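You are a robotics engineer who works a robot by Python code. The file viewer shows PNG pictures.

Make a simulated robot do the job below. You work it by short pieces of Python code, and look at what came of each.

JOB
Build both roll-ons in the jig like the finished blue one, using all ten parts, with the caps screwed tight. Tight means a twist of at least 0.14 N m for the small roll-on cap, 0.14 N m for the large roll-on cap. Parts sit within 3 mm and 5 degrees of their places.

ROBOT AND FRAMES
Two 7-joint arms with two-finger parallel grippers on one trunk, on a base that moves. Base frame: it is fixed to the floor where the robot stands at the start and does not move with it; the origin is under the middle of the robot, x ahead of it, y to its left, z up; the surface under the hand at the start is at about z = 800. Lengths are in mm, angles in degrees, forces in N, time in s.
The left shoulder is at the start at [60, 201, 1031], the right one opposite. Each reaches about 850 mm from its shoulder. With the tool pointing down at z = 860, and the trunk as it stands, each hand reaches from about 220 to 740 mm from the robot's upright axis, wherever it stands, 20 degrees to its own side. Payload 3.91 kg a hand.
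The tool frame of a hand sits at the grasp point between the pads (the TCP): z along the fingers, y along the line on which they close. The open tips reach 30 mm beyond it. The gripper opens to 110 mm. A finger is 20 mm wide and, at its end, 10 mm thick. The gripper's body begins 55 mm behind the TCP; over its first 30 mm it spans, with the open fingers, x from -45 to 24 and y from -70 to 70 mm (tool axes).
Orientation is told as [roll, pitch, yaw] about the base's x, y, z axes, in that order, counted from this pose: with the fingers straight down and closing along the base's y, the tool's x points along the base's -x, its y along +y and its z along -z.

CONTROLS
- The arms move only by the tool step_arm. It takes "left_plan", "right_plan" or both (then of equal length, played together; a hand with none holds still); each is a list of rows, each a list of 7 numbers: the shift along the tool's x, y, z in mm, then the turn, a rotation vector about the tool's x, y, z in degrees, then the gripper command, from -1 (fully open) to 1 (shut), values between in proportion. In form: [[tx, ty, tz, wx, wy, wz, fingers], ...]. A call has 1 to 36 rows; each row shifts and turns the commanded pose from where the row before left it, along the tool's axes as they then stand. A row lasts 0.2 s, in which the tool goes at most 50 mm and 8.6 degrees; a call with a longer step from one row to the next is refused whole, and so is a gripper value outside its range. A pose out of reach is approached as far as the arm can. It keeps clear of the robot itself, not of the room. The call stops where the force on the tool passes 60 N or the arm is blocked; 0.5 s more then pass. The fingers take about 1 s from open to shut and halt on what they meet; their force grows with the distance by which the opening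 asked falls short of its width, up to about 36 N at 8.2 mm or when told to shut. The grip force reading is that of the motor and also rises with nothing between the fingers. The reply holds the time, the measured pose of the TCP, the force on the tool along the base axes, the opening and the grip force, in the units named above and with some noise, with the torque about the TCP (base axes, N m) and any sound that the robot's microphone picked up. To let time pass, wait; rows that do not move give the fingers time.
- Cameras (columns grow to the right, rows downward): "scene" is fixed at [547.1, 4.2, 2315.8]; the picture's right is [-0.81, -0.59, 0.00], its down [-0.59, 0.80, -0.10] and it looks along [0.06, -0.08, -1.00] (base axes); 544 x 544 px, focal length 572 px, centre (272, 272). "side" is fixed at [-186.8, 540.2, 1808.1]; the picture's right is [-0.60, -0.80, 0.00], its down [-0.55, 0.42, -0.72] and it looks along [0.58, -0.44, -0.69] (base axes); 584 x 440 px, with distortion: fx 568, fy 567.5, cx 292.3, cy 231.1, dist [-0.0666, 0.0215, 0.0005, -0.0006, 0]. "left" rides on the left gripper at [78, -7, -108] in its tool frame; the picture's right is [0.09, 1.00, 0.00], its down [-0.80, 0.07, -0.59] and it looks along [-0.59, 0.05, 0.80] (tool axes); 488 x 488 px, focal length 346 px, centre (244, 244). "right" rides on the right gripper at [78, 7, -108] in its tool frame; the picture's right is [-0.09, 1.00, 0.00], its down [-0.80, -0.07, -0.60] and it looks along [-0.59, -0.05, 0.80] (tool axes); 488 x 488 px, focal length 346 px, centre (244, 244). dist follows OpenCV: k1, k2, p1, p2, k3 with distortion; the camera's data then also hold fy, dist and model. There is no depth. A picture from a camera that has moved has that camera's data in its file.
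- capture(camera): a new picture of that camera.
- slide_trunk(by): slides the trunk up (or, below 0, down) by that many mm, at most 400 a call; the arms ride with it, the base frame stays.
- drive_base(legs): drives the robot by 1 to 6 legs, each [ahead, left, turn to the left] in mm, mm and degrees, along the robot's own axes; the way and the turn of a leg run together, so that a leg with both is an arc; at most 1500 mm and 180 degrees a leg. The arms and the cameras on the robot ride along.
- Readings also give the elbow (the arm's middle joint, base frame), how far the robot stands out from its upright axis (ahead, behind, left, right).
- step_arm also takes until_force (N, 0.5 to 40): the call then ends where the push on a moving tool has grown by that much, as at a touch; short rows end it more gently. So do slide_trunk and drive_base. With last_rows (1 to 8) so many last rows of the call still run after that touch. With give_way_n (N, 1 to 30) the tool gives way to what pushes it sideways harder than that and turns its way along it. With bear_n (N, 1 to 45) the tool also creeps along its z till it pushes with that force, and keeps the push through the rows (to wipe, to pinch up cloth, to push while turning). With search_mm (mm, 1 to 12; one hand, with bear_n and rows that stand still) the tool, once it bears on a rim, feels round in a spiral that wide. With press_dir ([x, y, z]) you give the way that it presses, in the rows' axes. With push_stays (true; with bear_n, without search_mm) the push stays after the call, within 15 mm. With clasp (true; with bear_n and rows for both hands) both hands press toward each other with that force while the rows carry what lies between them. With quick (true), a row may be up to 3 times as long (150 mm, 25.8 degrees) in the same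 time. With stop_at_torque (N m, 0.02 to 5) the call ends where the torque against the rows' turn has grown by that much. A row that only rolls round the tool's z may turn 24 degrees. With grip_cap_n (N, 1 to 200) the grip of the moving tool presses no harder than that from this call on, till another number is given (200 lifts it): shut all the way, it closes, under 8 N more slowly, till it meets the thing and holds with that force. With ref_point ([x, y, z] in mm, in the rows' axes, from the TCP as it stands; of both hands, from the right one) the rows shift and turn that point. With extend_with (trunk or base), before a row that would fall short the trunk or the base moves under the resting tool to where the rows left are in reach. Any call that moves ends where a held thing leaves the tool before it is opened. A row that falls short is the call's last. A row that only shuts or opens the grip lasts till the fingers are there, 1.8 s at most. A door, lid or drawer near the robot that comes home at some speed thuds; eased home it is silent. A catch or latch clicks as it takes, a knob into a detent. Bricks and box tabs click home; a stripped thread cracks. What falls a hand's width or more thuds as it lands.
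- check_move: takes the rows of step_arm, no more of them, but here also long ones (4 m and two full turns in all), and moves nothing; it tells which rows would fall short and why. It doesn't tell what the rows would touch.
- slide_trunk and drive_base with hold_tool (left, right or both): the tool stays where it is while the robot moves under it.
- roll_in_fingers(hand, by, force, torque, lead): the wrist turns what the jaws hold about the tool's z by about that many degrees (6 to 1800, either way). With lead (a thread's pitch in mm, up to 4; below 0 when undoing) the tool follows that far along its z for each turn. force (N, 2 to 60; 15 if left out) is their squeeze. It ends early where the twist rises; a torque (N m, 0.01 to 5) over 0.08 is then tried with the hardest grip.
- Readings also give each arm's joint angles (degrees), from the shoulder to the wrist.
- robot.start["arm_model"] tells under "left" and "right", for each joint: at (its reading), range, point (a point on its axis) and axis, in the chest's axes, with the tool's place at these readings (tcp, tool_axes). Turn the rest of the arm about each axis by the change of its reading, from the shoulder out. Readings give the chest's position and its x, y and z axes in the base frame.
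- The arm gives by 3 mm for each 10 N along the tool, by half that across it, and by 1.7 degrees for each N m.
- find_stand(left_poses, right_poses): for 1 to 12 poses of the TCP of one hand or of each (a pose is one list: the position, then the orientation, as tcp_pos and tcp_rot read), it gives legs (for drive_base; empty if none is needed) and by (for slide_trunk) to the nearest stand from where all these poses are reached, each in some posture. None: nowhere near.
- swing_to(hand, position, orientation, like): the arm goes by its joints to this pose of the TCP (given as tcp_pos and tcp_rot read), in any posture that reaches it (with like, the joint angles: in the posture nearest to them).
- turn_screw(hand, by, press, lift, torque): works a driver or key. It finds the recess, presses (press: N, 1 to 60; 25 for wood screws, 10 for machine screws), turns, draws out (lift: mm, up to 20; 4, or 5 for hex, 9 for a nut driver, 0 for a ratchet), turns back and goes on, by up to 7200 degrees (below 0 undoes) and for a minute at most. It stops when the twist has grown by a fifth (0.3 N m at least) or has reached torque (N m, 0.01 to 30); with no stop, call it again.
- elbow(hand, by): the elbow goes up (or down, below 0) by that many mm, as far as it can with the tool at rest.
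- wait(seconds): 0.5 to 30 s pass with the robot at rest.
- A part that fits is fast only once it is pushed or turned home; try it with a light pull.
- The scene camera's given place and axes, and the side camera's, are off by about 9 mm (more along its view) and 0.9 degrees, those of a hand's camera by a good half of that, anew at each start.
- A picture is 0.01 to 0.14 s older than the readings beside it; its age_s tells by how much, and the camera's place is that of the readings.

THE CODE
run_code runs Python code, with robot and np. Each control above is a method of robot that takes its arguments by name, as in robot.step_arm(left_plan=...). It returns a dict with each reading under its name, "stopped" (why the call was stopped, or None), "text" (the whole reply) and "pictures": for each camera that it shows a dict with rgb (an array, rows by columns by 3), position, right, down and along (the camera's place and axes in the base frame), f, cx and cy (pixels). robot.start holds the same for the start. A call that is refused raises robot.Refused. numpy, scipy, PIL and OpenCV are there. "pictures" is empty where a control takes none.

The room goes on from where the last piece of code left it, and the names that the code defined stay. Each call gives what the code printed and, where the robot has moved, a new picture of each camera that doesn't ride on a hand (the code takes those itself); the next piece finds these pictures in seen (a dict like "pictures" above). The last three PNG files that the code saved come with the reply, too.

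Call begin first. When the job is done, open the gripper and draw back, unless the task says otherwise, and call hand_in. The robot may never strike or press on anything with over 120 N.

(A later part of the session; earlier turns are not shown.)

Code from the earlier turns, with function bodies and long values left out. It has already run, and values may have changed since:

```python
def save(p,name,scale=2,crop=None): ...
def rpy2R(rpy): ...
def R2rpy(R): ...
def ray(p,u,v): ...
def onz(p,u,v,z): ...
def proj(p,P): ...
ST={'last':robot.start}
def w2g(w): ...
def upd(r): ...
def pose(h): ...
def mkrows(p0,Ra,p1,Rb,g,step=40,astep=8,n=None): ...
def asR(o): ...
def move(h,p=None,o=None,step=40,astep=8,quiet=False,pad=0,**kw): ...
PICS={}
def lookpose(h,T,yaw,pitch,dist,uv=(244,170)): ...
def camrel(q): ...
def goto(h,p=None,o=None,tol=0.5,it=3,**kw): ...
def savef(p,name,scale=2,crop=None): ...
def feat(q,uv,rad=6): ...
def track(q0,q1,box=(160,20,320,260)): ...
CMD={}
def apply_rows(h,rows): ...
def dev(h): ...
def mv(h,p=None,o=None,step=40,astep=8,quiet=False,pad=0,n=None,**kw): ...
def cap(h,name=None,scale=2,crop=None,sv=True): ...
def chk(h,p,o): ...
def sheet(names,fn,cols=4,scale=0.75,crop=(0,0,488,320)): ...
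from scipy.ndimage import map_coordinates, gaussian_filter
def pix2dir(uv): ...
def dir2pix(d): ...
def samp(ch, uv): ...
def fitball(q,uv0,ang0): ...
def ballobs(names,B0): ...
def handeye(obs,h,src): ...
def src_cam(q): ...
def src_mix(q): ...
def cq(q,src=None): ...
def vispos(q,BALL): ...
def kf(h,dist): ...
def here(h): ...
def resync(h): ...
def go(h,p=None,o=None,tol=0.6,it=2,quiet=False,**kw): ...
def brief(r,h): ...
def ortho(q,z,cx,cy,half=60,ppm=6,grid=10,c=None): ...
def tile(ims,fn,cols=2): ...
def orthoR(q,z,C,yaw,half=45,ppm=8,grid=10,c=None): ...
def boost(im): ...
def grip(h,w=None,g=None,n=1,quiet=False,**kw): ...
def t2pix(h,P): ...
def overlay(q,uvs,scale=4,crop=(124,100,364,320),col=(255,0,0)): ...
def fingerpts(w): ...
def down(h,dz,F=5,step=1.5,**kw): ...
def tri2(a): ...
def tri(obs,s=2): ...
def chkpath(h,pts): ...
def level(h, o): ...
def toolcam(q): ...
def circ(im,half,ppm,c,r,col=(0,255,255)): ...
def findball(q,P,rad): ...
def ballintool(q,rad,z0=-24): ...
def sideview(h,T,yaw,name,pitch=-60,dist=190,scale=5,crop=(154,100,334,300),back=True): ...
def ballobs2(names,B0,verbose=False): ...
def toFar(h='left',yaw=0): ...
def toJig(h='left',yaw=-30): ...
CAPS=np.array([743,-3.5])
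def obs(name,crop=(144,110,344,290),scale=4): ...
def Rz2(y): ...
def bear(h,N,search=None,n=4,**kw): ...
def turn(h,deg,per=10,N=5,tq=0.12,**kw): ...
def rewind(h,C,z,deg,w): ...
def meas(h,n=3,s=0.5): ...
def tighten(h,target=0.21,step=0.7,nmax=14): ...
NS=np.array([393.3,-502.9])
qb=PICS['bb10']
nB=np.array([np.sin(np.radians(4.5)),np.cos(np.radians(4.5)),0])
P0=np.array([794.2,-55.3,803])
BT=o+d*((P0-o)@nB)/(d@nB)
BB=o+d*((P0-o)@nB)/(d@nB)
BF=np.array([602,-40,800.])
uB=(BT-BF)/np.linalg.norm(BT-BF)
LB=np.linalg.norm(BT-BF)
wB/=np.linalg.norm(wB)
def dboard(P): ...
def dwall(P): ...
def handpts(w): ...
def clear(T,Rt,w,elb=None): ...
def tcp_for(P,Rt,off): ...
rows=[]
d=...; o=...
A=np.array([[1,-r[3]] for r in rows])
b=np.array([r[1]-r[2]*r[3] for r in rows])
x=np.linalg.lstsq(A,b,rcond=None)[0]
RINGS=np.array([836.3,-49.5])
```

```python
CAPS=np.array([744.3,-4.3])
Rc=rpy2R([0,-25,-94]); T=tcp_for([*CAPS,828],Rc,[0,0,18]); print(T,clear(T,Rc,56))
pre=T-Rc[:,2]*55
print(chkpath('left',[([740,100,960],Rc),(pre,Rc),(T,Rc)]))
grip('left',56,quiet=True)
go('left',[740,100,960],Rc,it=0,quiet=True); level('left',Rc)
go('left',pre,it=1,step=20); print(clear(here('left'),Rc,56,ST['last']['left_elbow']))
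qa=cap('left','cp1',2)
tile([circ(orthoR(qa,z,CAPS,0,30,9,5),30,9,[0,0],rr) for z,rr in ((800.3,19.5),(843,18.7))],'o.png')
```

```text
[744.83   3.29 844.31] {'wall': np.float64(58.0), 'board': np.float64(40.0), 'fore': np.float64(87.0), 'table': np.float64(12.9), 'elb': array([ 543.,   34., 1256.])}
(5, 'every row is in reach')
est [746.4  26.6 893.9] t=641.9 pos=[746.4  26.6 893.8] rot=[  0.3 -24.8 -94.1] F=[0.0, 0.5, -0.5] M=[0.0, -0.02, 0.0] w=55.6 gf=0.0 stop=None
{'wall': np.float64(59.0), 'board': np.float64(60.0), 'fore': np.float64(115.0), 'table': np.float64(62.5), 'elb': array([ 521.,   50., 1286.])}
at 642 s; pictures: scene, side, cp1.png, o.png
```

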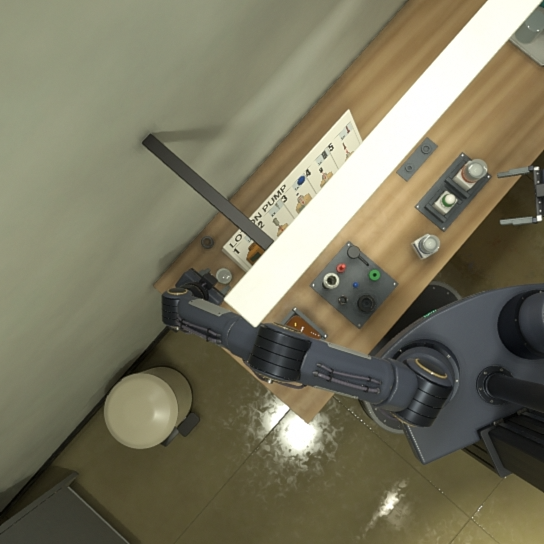

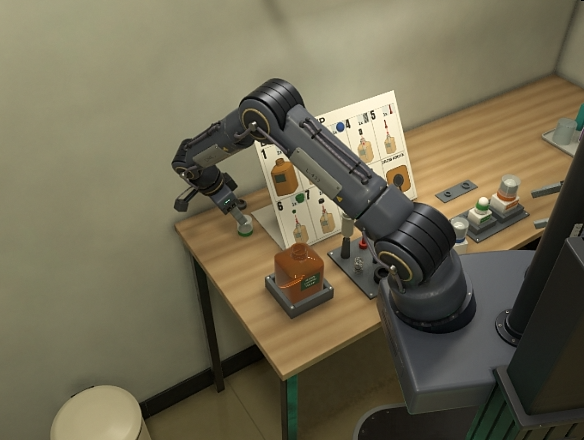

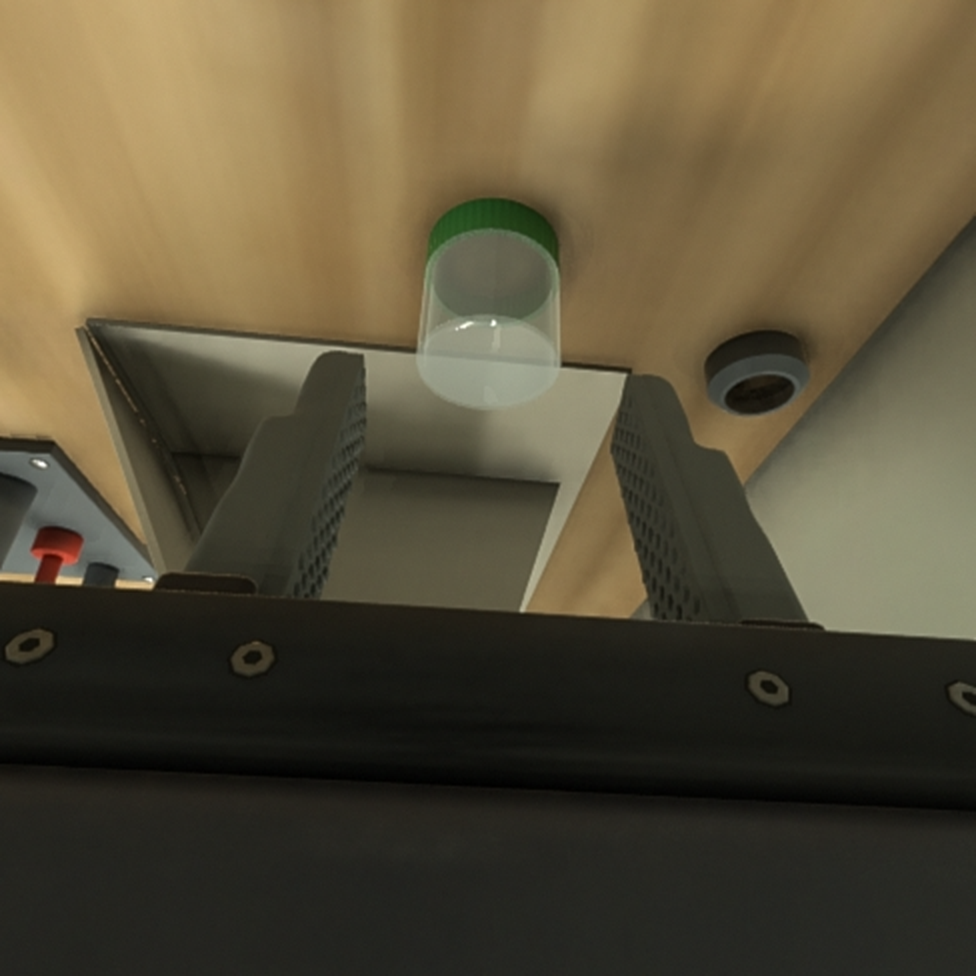

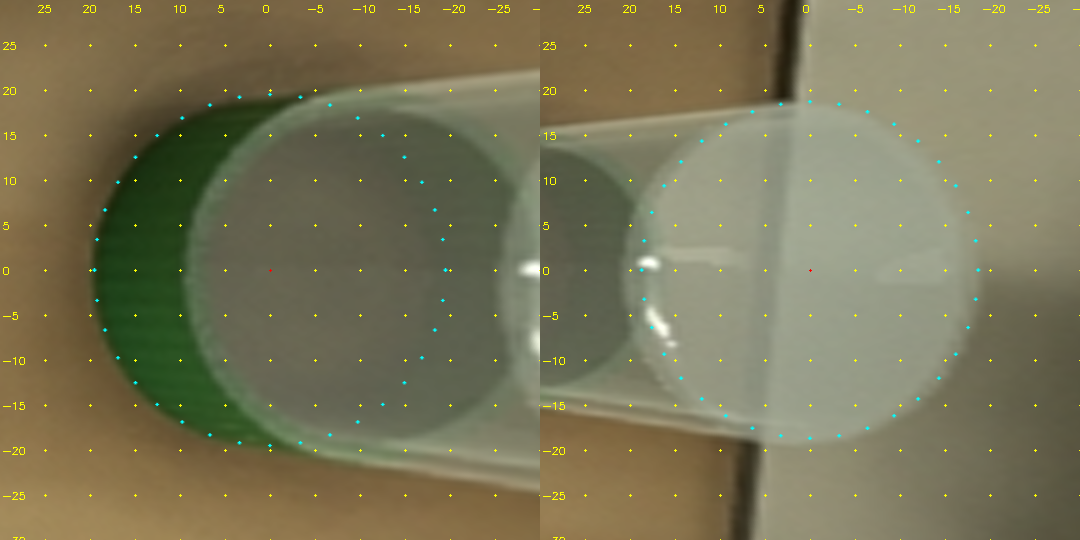

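```python
T=tcp_for([743.9,-4.1,828],Rc,[0,0,18])
go('left',T,it=2,step=12)
grip('left',g=1,grip_cap_n=16)
go('left',T+[0,3,18],it=0,step=8)
qa=cap('left','cp2',sv=False)
CAPS2=np.array([635,90.]); T2=tcp_for([*CAPS2,828],Rc,[0,0,18])
go('left',T+[0,80,20],it=0,step=25,quiet=True)
go('left',T2+[0,0,20],it=0,step=25,quiet=True)
go('left',T2+[0,0,6],it=0,step=8,quiet=True)
r=down('left',10,F=2.5,step=0.8)
grip('left',58)
go('left',here('left')-Rc[:,2]*70,it=0,step=20,quiet=True)
qb=cap('left','cp3',sv=False)
tile([overlay(x,[],3,(124,60,364,300)) for x in (qa,qb)],'o.png')
```

```text
est [744.3   4.  844.5] t=643.8 pos=[744.3   4.3 844.6] rot=[  0.3 -24.8 -94.1] F=[0.6, -0.1, -0.4] M=[0.0, 0.0, 0.0] w=55.6 gf=0.1 stop=None
t=645.6 pos=[744.4   4.4 844.6] rot=[  0.1 -25.  -93.9] F=[0.5, -0.1, 0.6] M=[-0.01, 0.0, -0.05] w=37.7 gf=13.6 stop=None
est [745.2   5.8 862.6] t=646.7 pos=[745.5   5.6 862.7] rot=[  0.3 -25.1 -94. ] F=[-0.2, 0.0, 0.4] M=[0.01, 0.03, 0.02] w=37.7 gf=13.4 stop=None
t=652.7 pos=[636.8  98.9 844.6] rot=[  0.2 -25.  -94. ] F=[1.0, -0.2, -0.4] M=[0.02, -0.02, 0.01] w=37.7 gf=13.5 stop=stopped in row 10 (left 
t=653.3 pos=[636.9  98.6 844.4] rot=[  0.1 -25.  -93.9] F=[0.4, -0.9, -0.1] M=[-0.02, -0.02, -0.02] w=58.1 gf=0.1 stop=None
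at 655 s; pictures: scene, side, o.png
```

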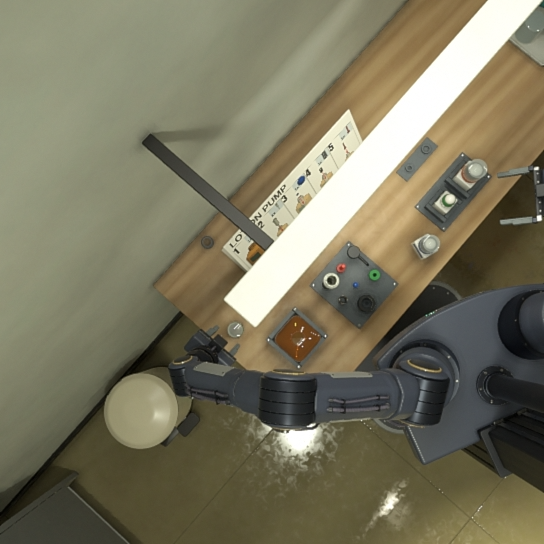

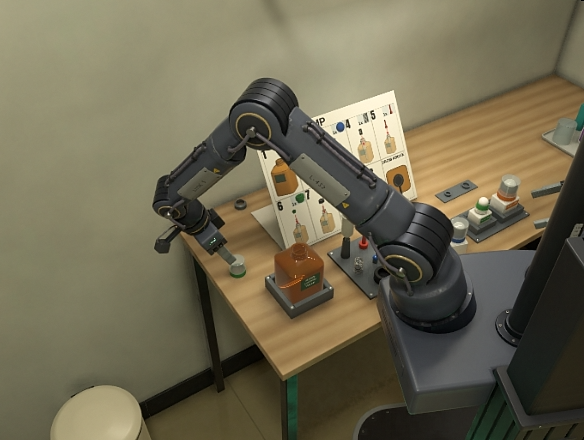

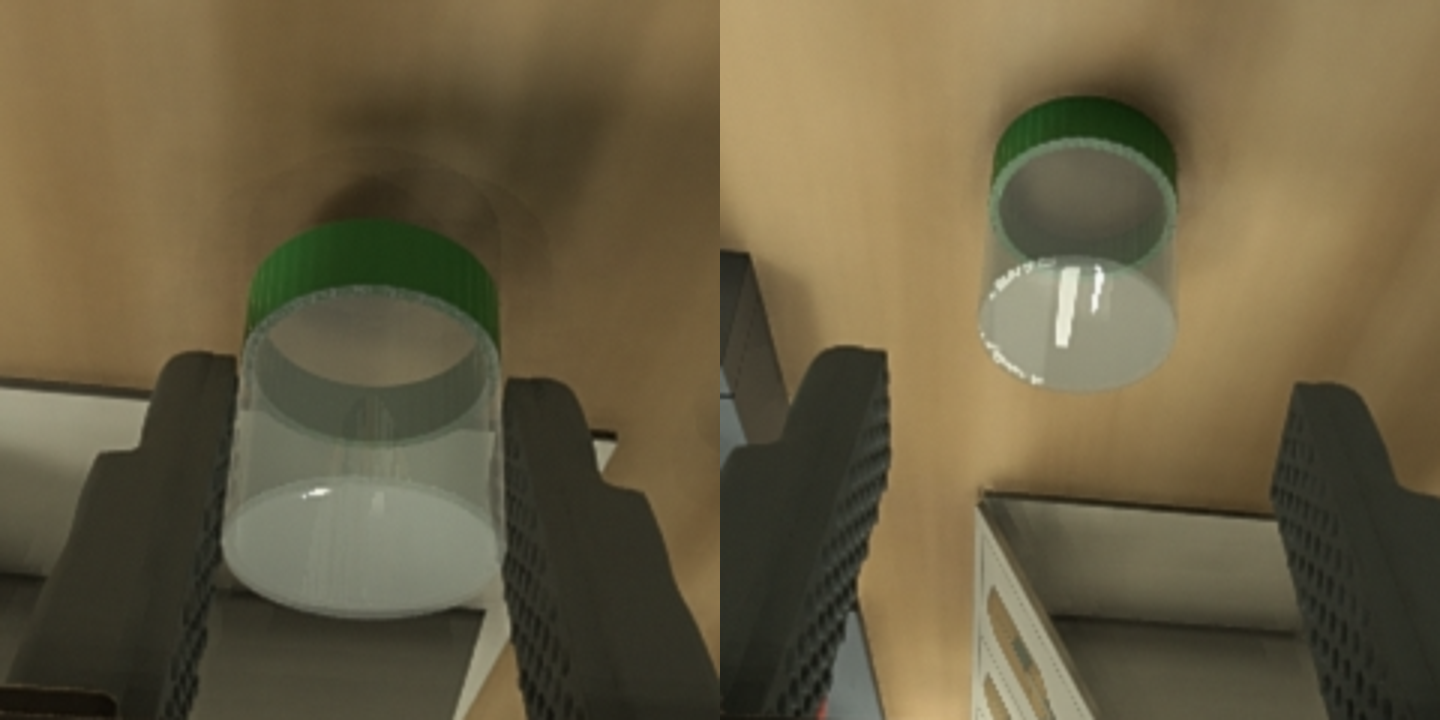

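```python
yw,th=-34,-42; Rr=rpy2R([0,th,yw]); fw=np.array([np.cos(np.radians(yw)),np.sin(np.radians(yw))])
def ringT(C,z=801.2): return tcp_for([*(C-3*fw),z],Rr,[10,0,30])
T=ringT(RINGS)
way=[np.array([760,100,960.]),np.array([785,40,900.]),T+[-22,20,35]]
for p in way+[T]: print(p.round(),clear(p,Rr,44))
print(chkpath('left',[(p,Rr) for p in way+[T]]))
go('left',[680,130,960],Rc,it=0,quiet=True); grip('left',44,quiet=True)
for p in way:
    go('left',p,Rr,it=0,quiet=True,step=25); print(clear(here('left'),Rr,44,ST['last']['left_elbow']))
level('left',Rr); go('left',way[-1])
qa=cap('left','rs1',2)
tile([circ(orthoR(x,814,RINGS,0,28,9,5),28,9,[0,0],12.3) for x in (qa,PICS['cp1'],PICS['f2'])],'o.png',3)
```

```text
[760. 100. 960.] {'wall': np.float64(81.0), 'board': np.float64(102.0), 'fore': np.float64(205.0), 'table': np.float64(131.0), 'elb': array([ 466.,   77., 1346.])}
[785.  40. 900.] {'wall': np.float64(52.0), 'board': np.float64(49.0), 'fore': np.float64(129.0), 'table': np.float64(71.0), 'elb': array([ 507.,   54., 1310.])}
[801. -21. 865.] {'wall': np.float64(30.0), 'board': np.float64(25.0), 'fore': np.float64(60.0), 'table': np.float64(36.2), 'elb': array([ 532.,   20., 1286.])}
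[823. -41. 830.] {'wall': np.float64(7.0), 'board': np.float64(28.0), 'fore': np.float64(35.0), 'table': np.float64(1.2), 'elb': array([ 552.,    8., 1250.])}
(6, 'every row is in reach')
{'wall': np.float64(83.0), 'board': np.float64(104.0), 'fore': np.float64(207.0), 'table': np.float64(129.5), 'elb': array([ 452.,   99., 1347.])}
{'wall': np.float64(50.0), 'board': np.float64(48.0), 'fore': np.float64(127.0), 'table': np.float64(71.3), 'elb': array([ 488.,   93., 1306.])}
{'wall': np.float64(29.0), 'board': np.float64(25.0), 'fore': np.float64(59.0), 'table': np.float64(38.1), 'elb': array([ 515.,   88., 1278.])}
est [801.3 -20.6 864.9] t=662.4 pos=[801.3 -20.5 864.7] rot=[  0.5 -42.1 -34.1] F=[0.5, -0.2, 0.3] M=[0.03, 0.03, -0.01] w=43.9 gf=0.0 stop=None
at 662 s; pictures: scene, side, rs1.png, o.png
```

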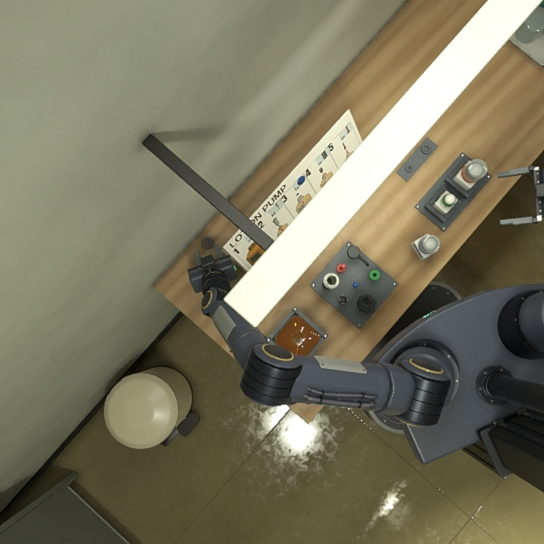

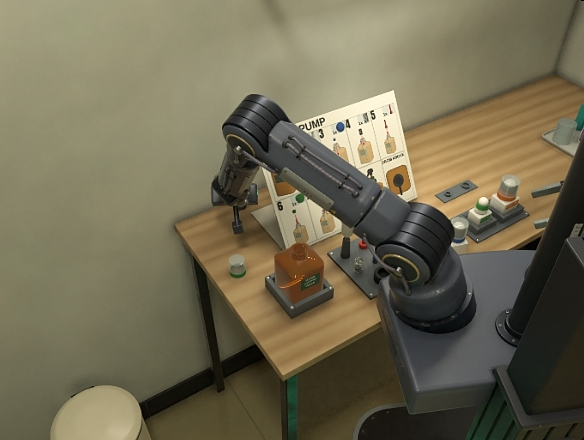

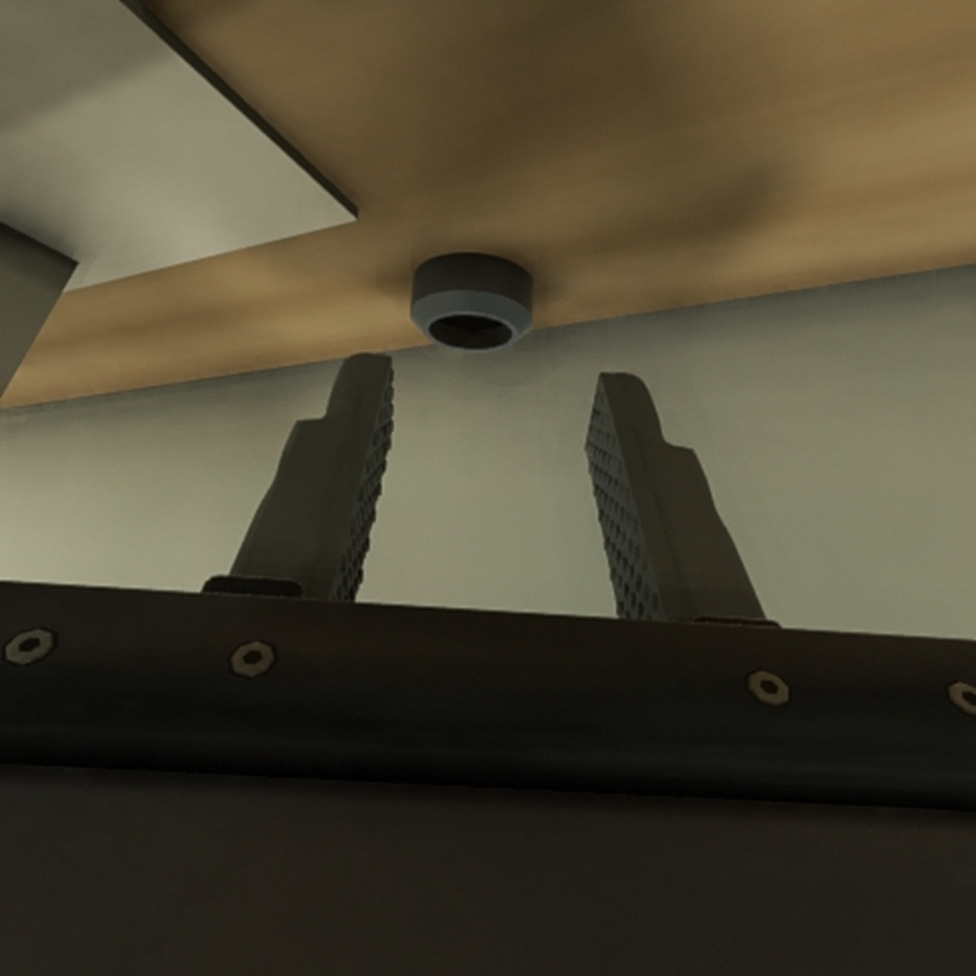

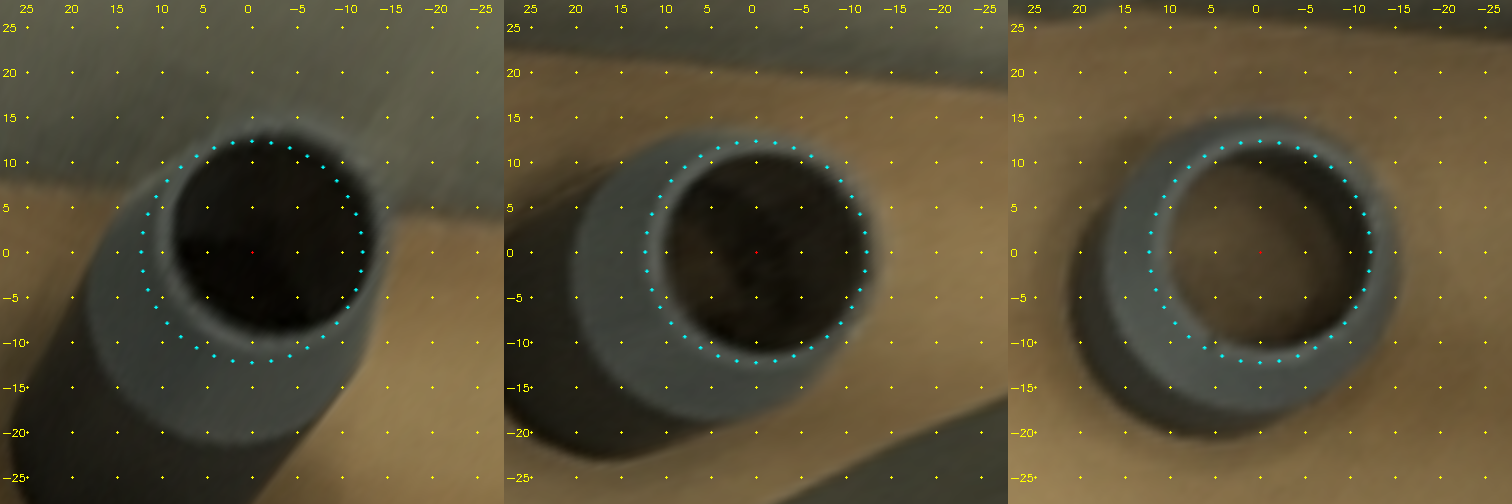

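```python
RINGS=np.array([836.4,-50.0]); T=ringT(RINGS)
r=go('left',T+[-6,4,18],it=1,step=5,until_force=4)
assert not r['stopped']
r=go('left',T+[0,0,6],it=2,step=3,until_force=4)
assert not r['stopped']
qa=cap('left','rs2',sv=False)
r=down('left',10,F=2,step=0.7)
qb=cap('left','rs3',sv=False); print(T)
tile([overlay(x,[],3,(124,100,364,300)) for x in (qa,qb)],'o.png')
```

```text
est [817.  -37.2 848.6] t=664.6 pos=[816.8 -37.1 848.9] rot=[  0.5 -42.1 -34.1] F=[0.3, -1.1, -0.5] M=[0.01, -0.03, 0.04] w=43.9 gf=0.1 stop=None
est [823.2 -41.6 836.3] t=667.0 pos=[823.1 -41.8 836.4] rot=[  0.3 -42.1 -34.2] F=[0.5, 0.6, 0.6] M=[0.03, 0.01, 0.0] w=43.9 gf=0.1 stop=None
t=670.5 pos=[823.6 -40.7 828.6] rot=[  0.3 -42.1 -34.2] F=[0.1, 0.4, -0.4] M=[0.0, -0.02, 0.01] w=43.9 gf=0.1 stop=stopped in row 15 (left 
[823.43 -41.25 830.19]
at 670 s; pictures: scene, side, o.png
```

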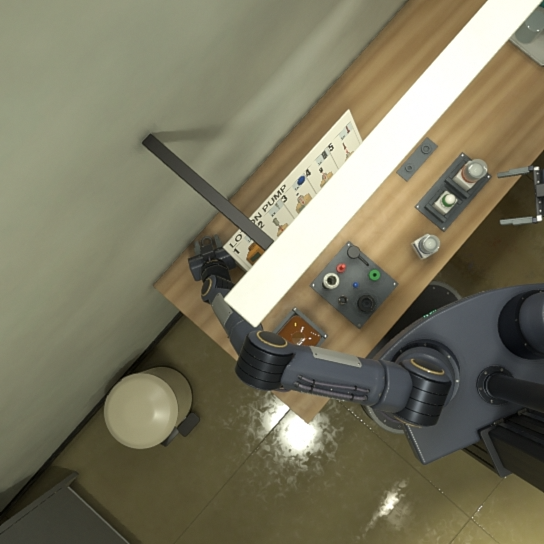

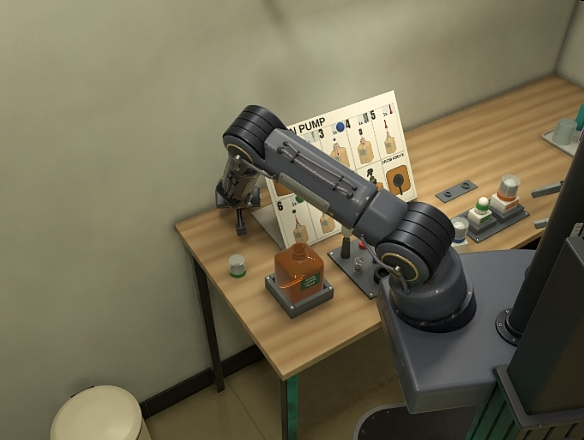

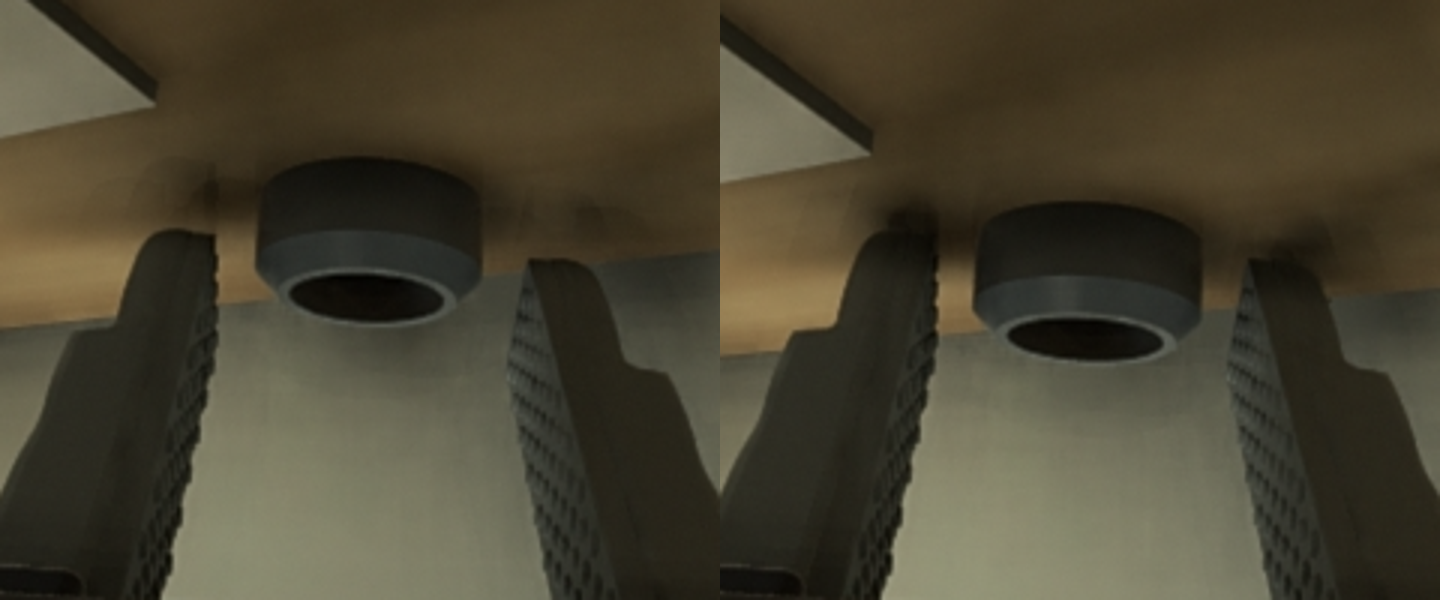

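```python
mv('left',CMD['left'][0]+[*(1.5*fw),0.7])
grip('left',g=1,grip_cap_n=16); Tg=pose('left')[0]
qa=cap('left','rs4',sv=False)
go('left',here('left')+[-4,3,12],it=0,step=4)
qb=cap('left','rs5',sv=False)
tile([overlay(x,[],3,(124,100,364,300)) for x in (qa,qb)],'o.png')
```

```text
dev [-1.4 -0.5  1.4] [ 0.2 -0.2  0.1] t=670.9 pos=[823.4 -42.  830.7] rot=[  0.4 -42.1 -34.2] F=[-0.6, -0.7, 0.2] M=[0.03, 0.01, -0.02] w=43.9 gf=0.1 stop=None
t=672.3 pos=[823.7 -42.2 830.2] rot=[  0.3 -42.3 -33.9] F=[-0.3, -0.4, 0.1] M=[0.02, -0.01, 0.01] w=33.5 gf=14.3 stop=None
est [821.7 -39.7 842.3] t=673.5 pos=[822.  -40.2 842.7] rot=[  0.3 -42.3 -33.9] F=[0.2, -0.9, -0.9] M=[0.0, 0.01, 0.01] w=33.5 gf=13.9 stop=None
at 673 s; pictures: scene, side, o.png
```

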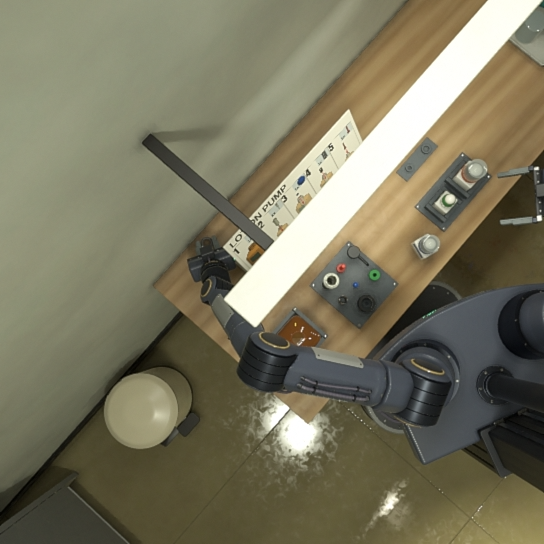

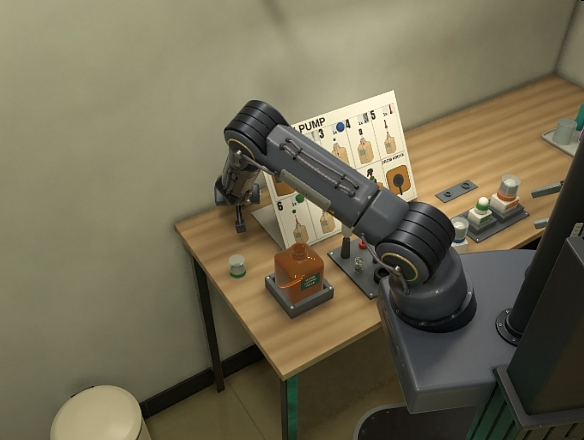

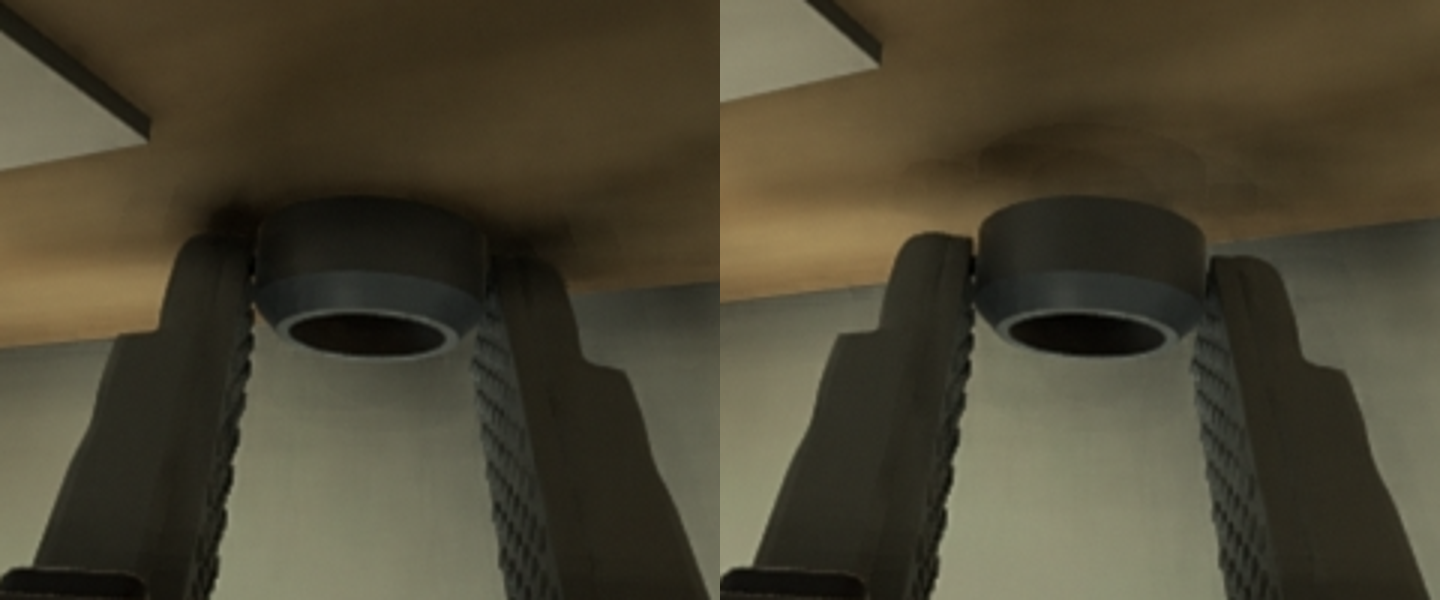

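```python
RINGS2=np.array([800,70.]); dT=np.array([*(RINGS2-RINGS),0])
go('left',Tg+[-15,30,25],it=0,step=12,quiet=True)
go('left',Tg+dT+[0,0,25],it=0,step=20,quiet=True)
go('left',Tg+dT+[0,0,6],it=0,step=8,quiet=True)
r=down('left',10,F=2.5,step=0.7)
grip('left',48)
go('left',here('left')+[-10,7,70],it=0,step=15,quiet=True)
go('left',[*RINGS2,910],[0,0,-10],it=0,quiet=True); level('left',[0,0,-10])
go('left',[*RINGS2,860],it=2,step=15); qa=cap('left','rs6',sv=False)
tile([overlay(qa,[],3,(124,100,364,300)),circ(orthoR(qa,815,RINGS2,0,25,11,5),25,11,[0,0],12.4)],'o.png')
```

```text
t=679.3 pos=[788.   78.5 830.5] rot=[  0.1 -42.3 -33.8] F=[-0.1, 0.1, -1.0] M=[0.0, 0.04, -0.05] w=33.5 gf=13.4 stop=stopped in row 10 (left 
t=680.1 pos=[787.6  78.4 830.6] rot=[  0.1 -42.2 -33.8] F=[0.5, -0.9, -0.6] M=[0.03, 0.0, 0.03] w=48.0 gf=0.0 stop=None
est [800.2  69.6 860.2] t=687.1 pos=[800.3  69.4 860.3] rot=[-0.1  0.1 -9.6] F=[0.5, 0.7, 0.0] M=[-0.02, -0.01, -0.01] w=48.0 gf=0.0 stop=None
at 687 s; pictures: scene, side, o.png
```

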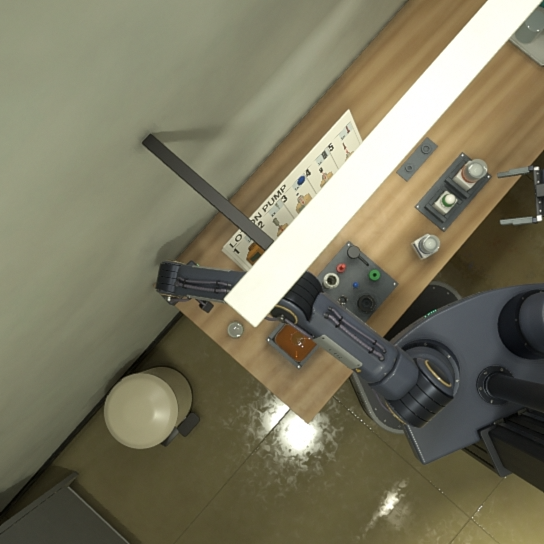

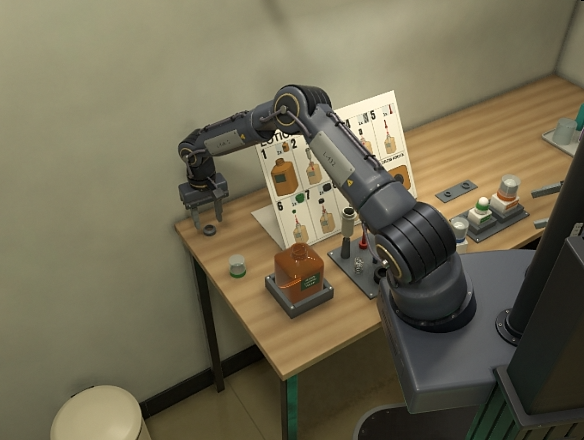

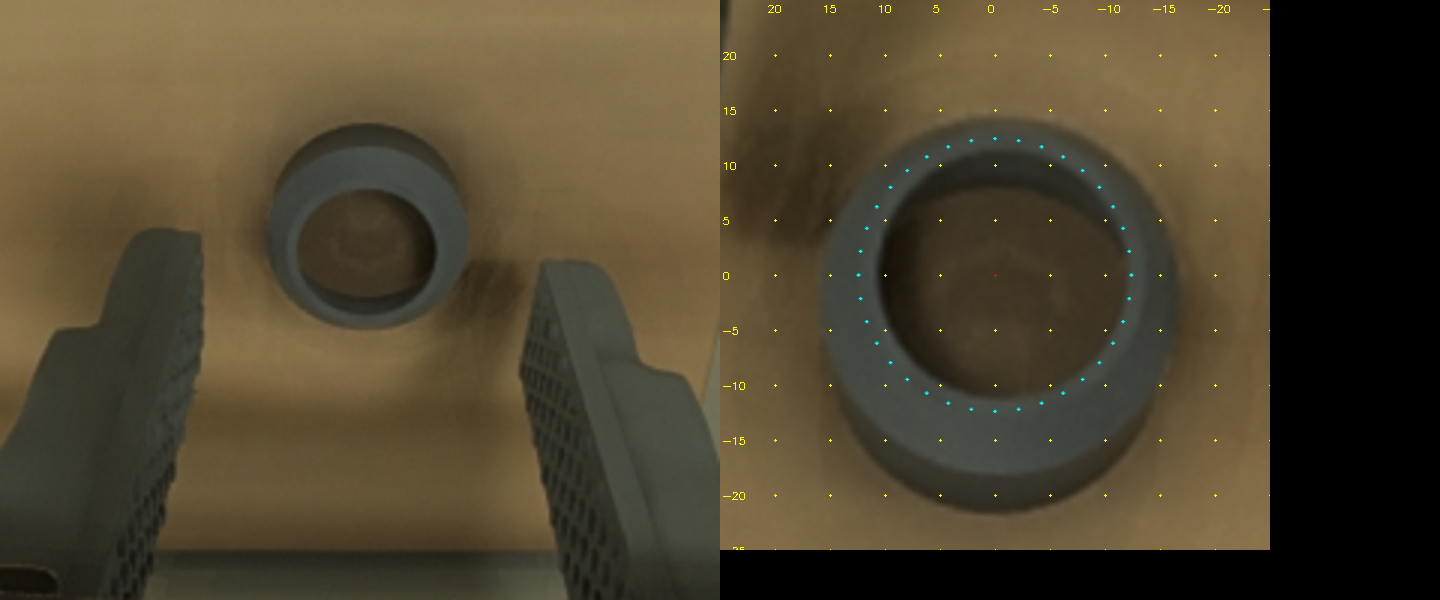

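```python
RINGS2=np.array([800.1,69.4])
go('left',[*RINGS2,835],it=3,tol=0.5,step=8)
r=down('left',8,F=2,step=0.7)
go('left',[*RINGS2,here('left')[2]+1.3],it=2,tol=0.6)
grip('left',g=1,grip_cap_n=28); zg=pose('left')[0][2]
go('left',here('left')+[-3,0,45],step=12,it=0)
q=cap('left','rs7',sv=False)
tile([overlay(q,[],3,(124,100,364,300)),circ(orthoR(q,815-zg,[0,0],0,25,11,5,c=toolcam(q)),25,11,[0,0],11.2)],'o.png')
```

```text
est [800.1  69.2 835.3] t=688.4 pos=[800.1  69.1 835.4] rot=[-0.2  0.  -9.6] F=[0.2, -0.4, 0.6] M=[-0.04, -0.01, 0.02] w=48.0 gf=0.1 stop=None
t=690.7 pos=[801.   69.4 829.9] rot=[-0.1  0.  -9.6] F=[-0.2, 1.1, -1.6] M=[0.04, 0.03, 0.0] w=48.0 gf=0.1 stop=stopped in row 9 (left h
est [799.6  69.2 830.7] t=692.2 pos=[799.3  69.1 830.3] rot=[-0.1  0.1 -9.6] F=[0.4, -0.3, -0.3] M=[0.0, -0.02, -0.04] w=48.0 gf=0.0 stop=None
t=693.7 pos=[799.4  68.6 830.1] rot=[ 0.  -0.1 -9.7] F=[-0.9, -0.1, 1.3] M=[-0.01, 0.03, 0.0] w=33.2 gf=25.0 stop=None
est [796.8  69.7 876.8] t=694.8 pos=[796.8  69.8 877. ] rot=[ 0.  -0.1 -9.7] F=[0.2, -0.2, 0.3] M=[0.0, -0.01, -0.02] w=33.2 gf=25.0 stop=None
at 695 s; pictures: scene, side, o.png
```

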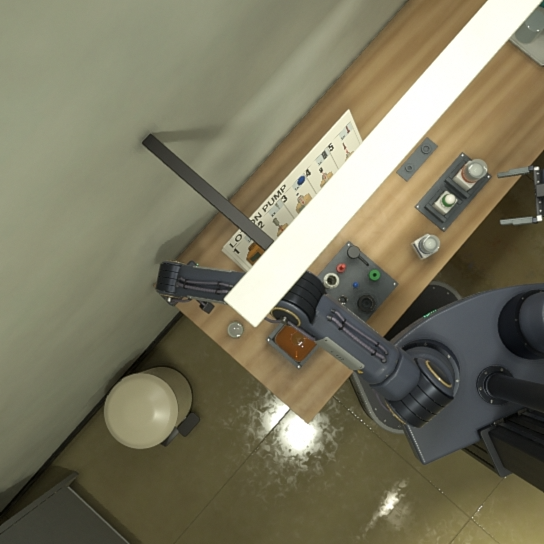

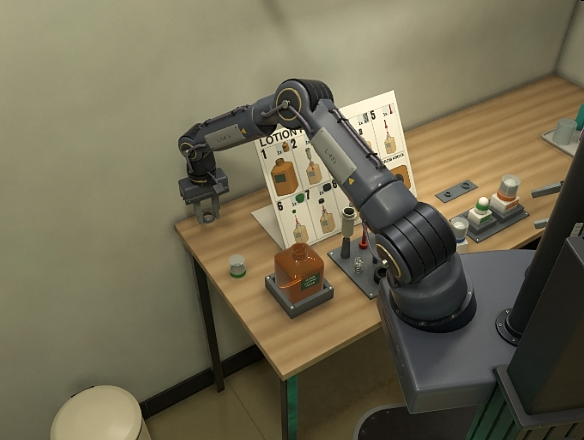

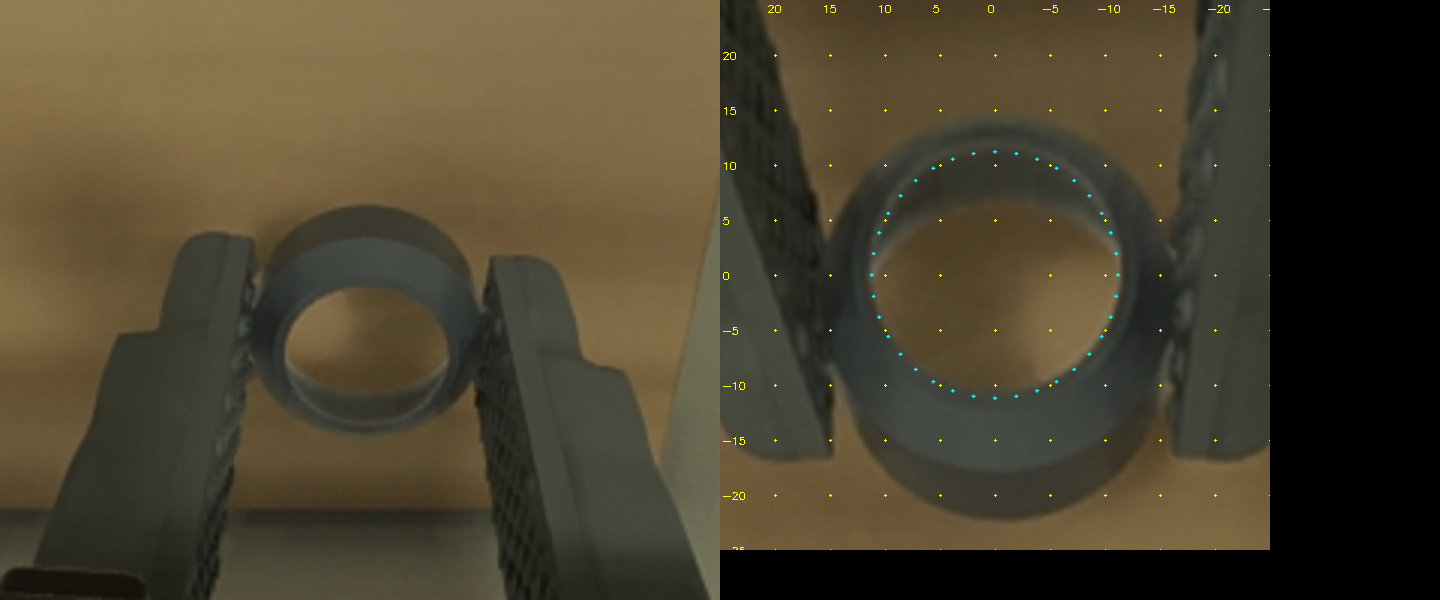

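```python
go('left',[760,85,990],[0,0,-5],it=0,quiet=True,step=30)
toJig(yaw=10)
YW=38; NS=np.array([393.3,-502.8])
go('left',[*(NS+Rz2(YW)@np.array([28,0])),970],[0,0,YW],step=25,it=0,quiet=True); level('left',[0,0,YW])
qa=cap('left','rs8',sv=False); print(findball(qa,np.array([*NS,879.5]),12.6))
tgt=NS-Rz2(YW)@np.array([0.6,-0.1])
go('left',[*tgt,945],it=0,step=15,quiet=True)
go('left',[*tgt,913],it=4,tol=0.45,step=8)
qb=cap('left','rs9',sv=False)
OC=(184,140,304,250)
tile([overlay(qb,[],5,(174,130,314,270)),obs('p9',OC,6)],'o.png',2)
```

```text
(array([ 392.82, -502.5 ,  881.27]), np.float64(0.07449702146560858), 72)
est [ 393.7 -503.   913.1] t=709.6 pos=[ 394.4 -503.   913.2] rot=[-0.1 -0.1 38. ] F=[0.6, 0.4, -0.3] M=[0.0, 0.01, 0.01] w=33.2 gf=25.0 stop=None
at 710 s; pictures: scene, side, o.png
```

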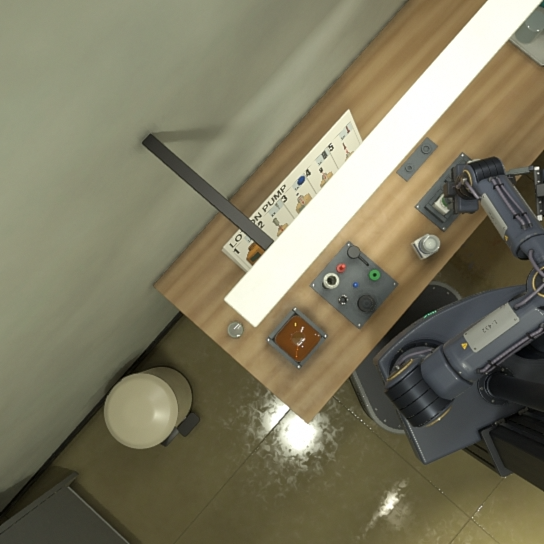

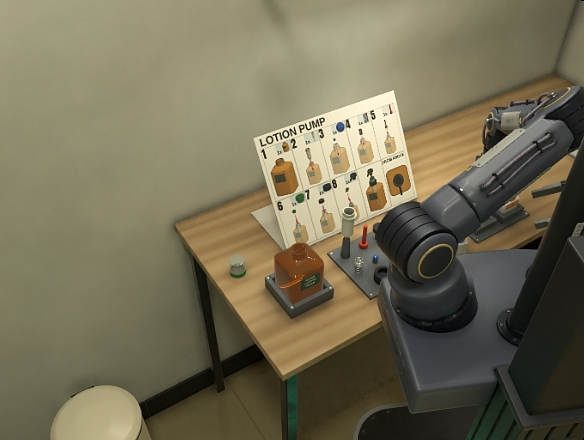

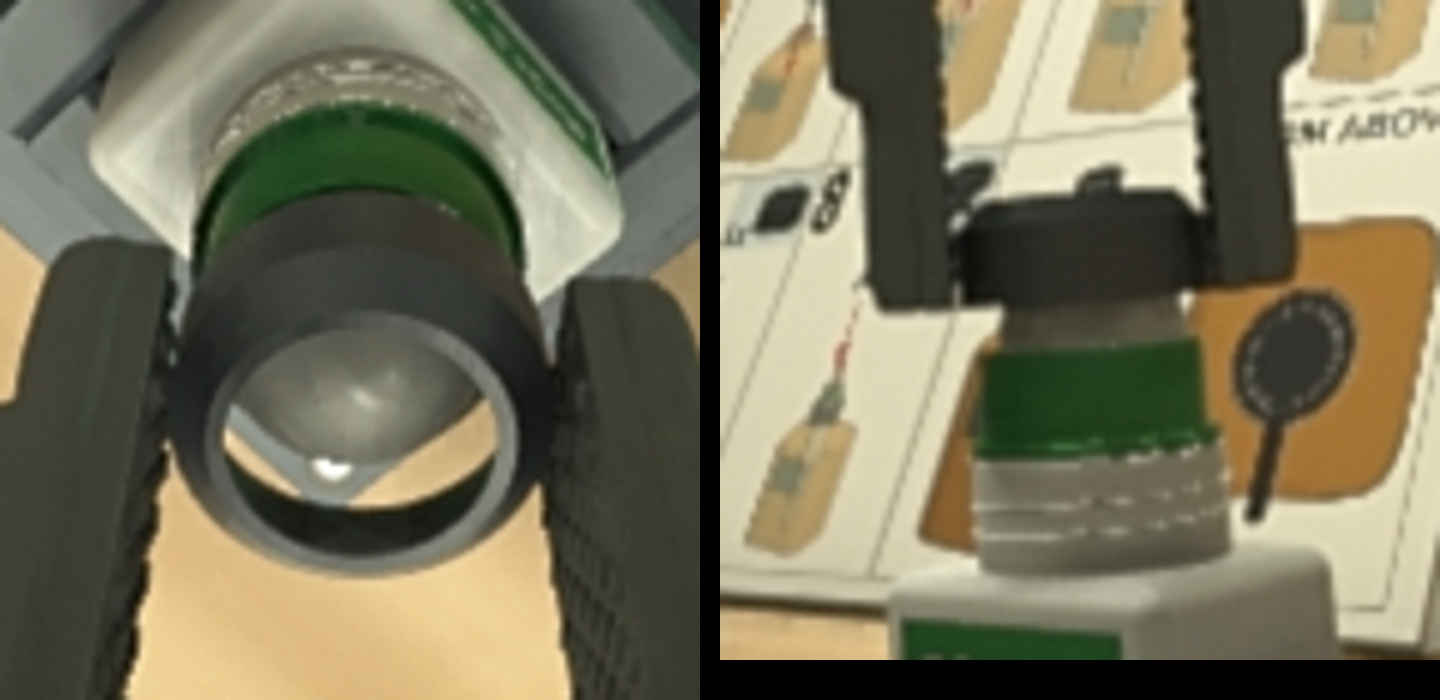

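```python
print(ST['last']['left_elbow'],ST['last']['left_joint angles'])
mv('left',CMD['left'][0]+[0.2,-0.5,0],quiet=True)
r=down('left',15,F=5,step=0.6)
a=obs('p10',OC,5)
if 'snap' not in r['text']: r=bear('left',12,2.5)
b=obs('p11',OC,5)
qb=cap('left','rs10',sv=False)
tile([a,b,overlay(qb,[],4,(174,130,314,270))],'o.png',3)
```

```text
[190.3, -333.8, 1293.7] [-72.9, 80.1, -54.3, 85.4, 50.8, 56.5, 76.6]
t=715.5 pos=[ 390.7 -503.8  900. ] rot=[-0.2 -0.2 37.9] F=[2.1, 0.7, 0.1] M=[0.02, -0.05, -0.01] w=33.2 gf=24.9 stop=stopped in row 25 (left  heard: snap
at 715 s; pictures: scene, side, o.png
```

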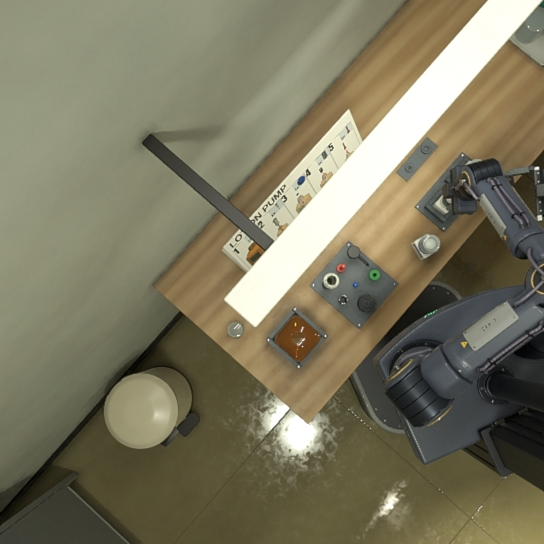

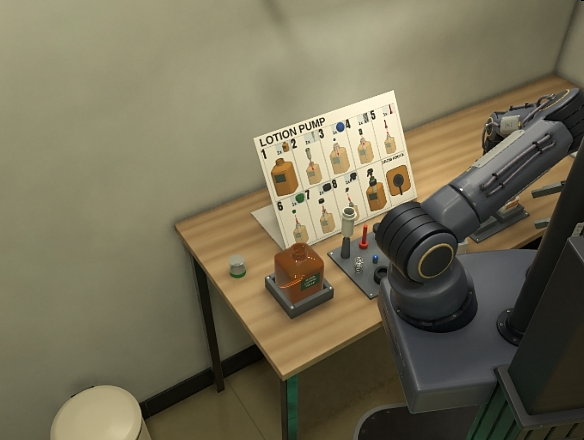

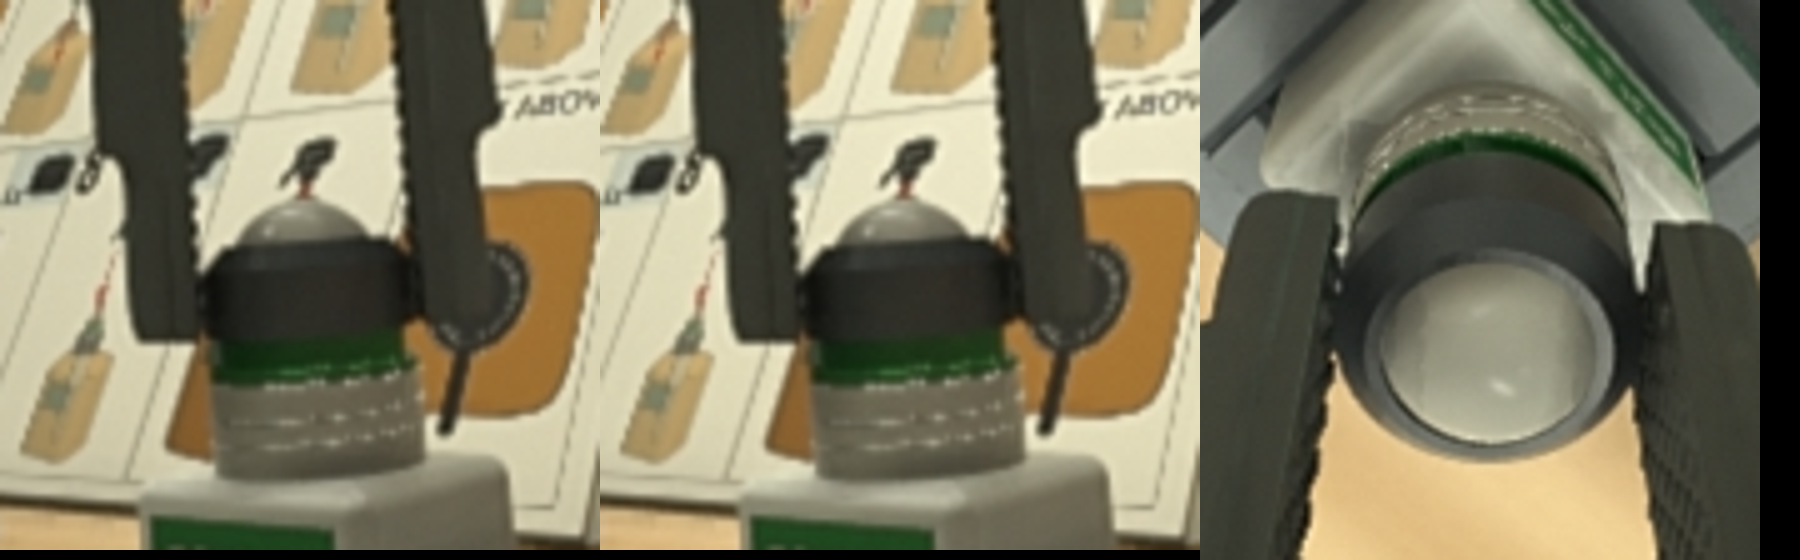

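```python
mv('left',CMD['left'][0]+[0.8,0.3,0],quiet=True)
r=down('left',8,F=14,step=0.7); a=obs('p12',OC,5)
mv('left',CMD['left'][0]+[0,0,5],step=1.5); b=obs('p13',OC,5)
r=down('left',10,F=6,step=1)
grip('left',52)
go('left',here('left')+[0,0,70],it=0,step=15,quiet=True); c=obs('p14',OC,5)
tile([a,b,c],'o.png',3)
```

```text
t=719.0 pos=[ 392.8 -503.   901.5] rot=[-0.3 -0.1 37.9] F=[-0.8, 0.2, 2.1] M=[0.01, 0.01, 0.0] w=33.2 gf=24.9 stop=stopped in row 12 (left 
dev [ 0.2  2.1 -2.4] [-0.1 -0.1  0. ] t=720.1 pos=[ 393.  -500.9  904.1] rot=[-0.1  0.  38. ] F=[0.1, 0.5, -0.4] M=[-0.03, 0.04, -0.03] w=33.2 gf=24.6 stop=None
t=722.0 pos=[ 393.8 -501.7  901.2] rot=[-0.1  0.  38. ] F=[0.4, -0.5, -0.9] M=[-0.02, -0.01, -0.02] w=33.2 gf=25.0 stop=stopped in row 7 (left h
t=722.9 pos=[ 393.5 -502.2  901.5] rot=[ 0.  -0.1 38. ] F=[-1.1, -0.1, 0.3] M=[0.0, -0.02, -0.03] w=51.9 gf=0.0 stop=None
at 724 s; pictures: scene, side, o.png
```

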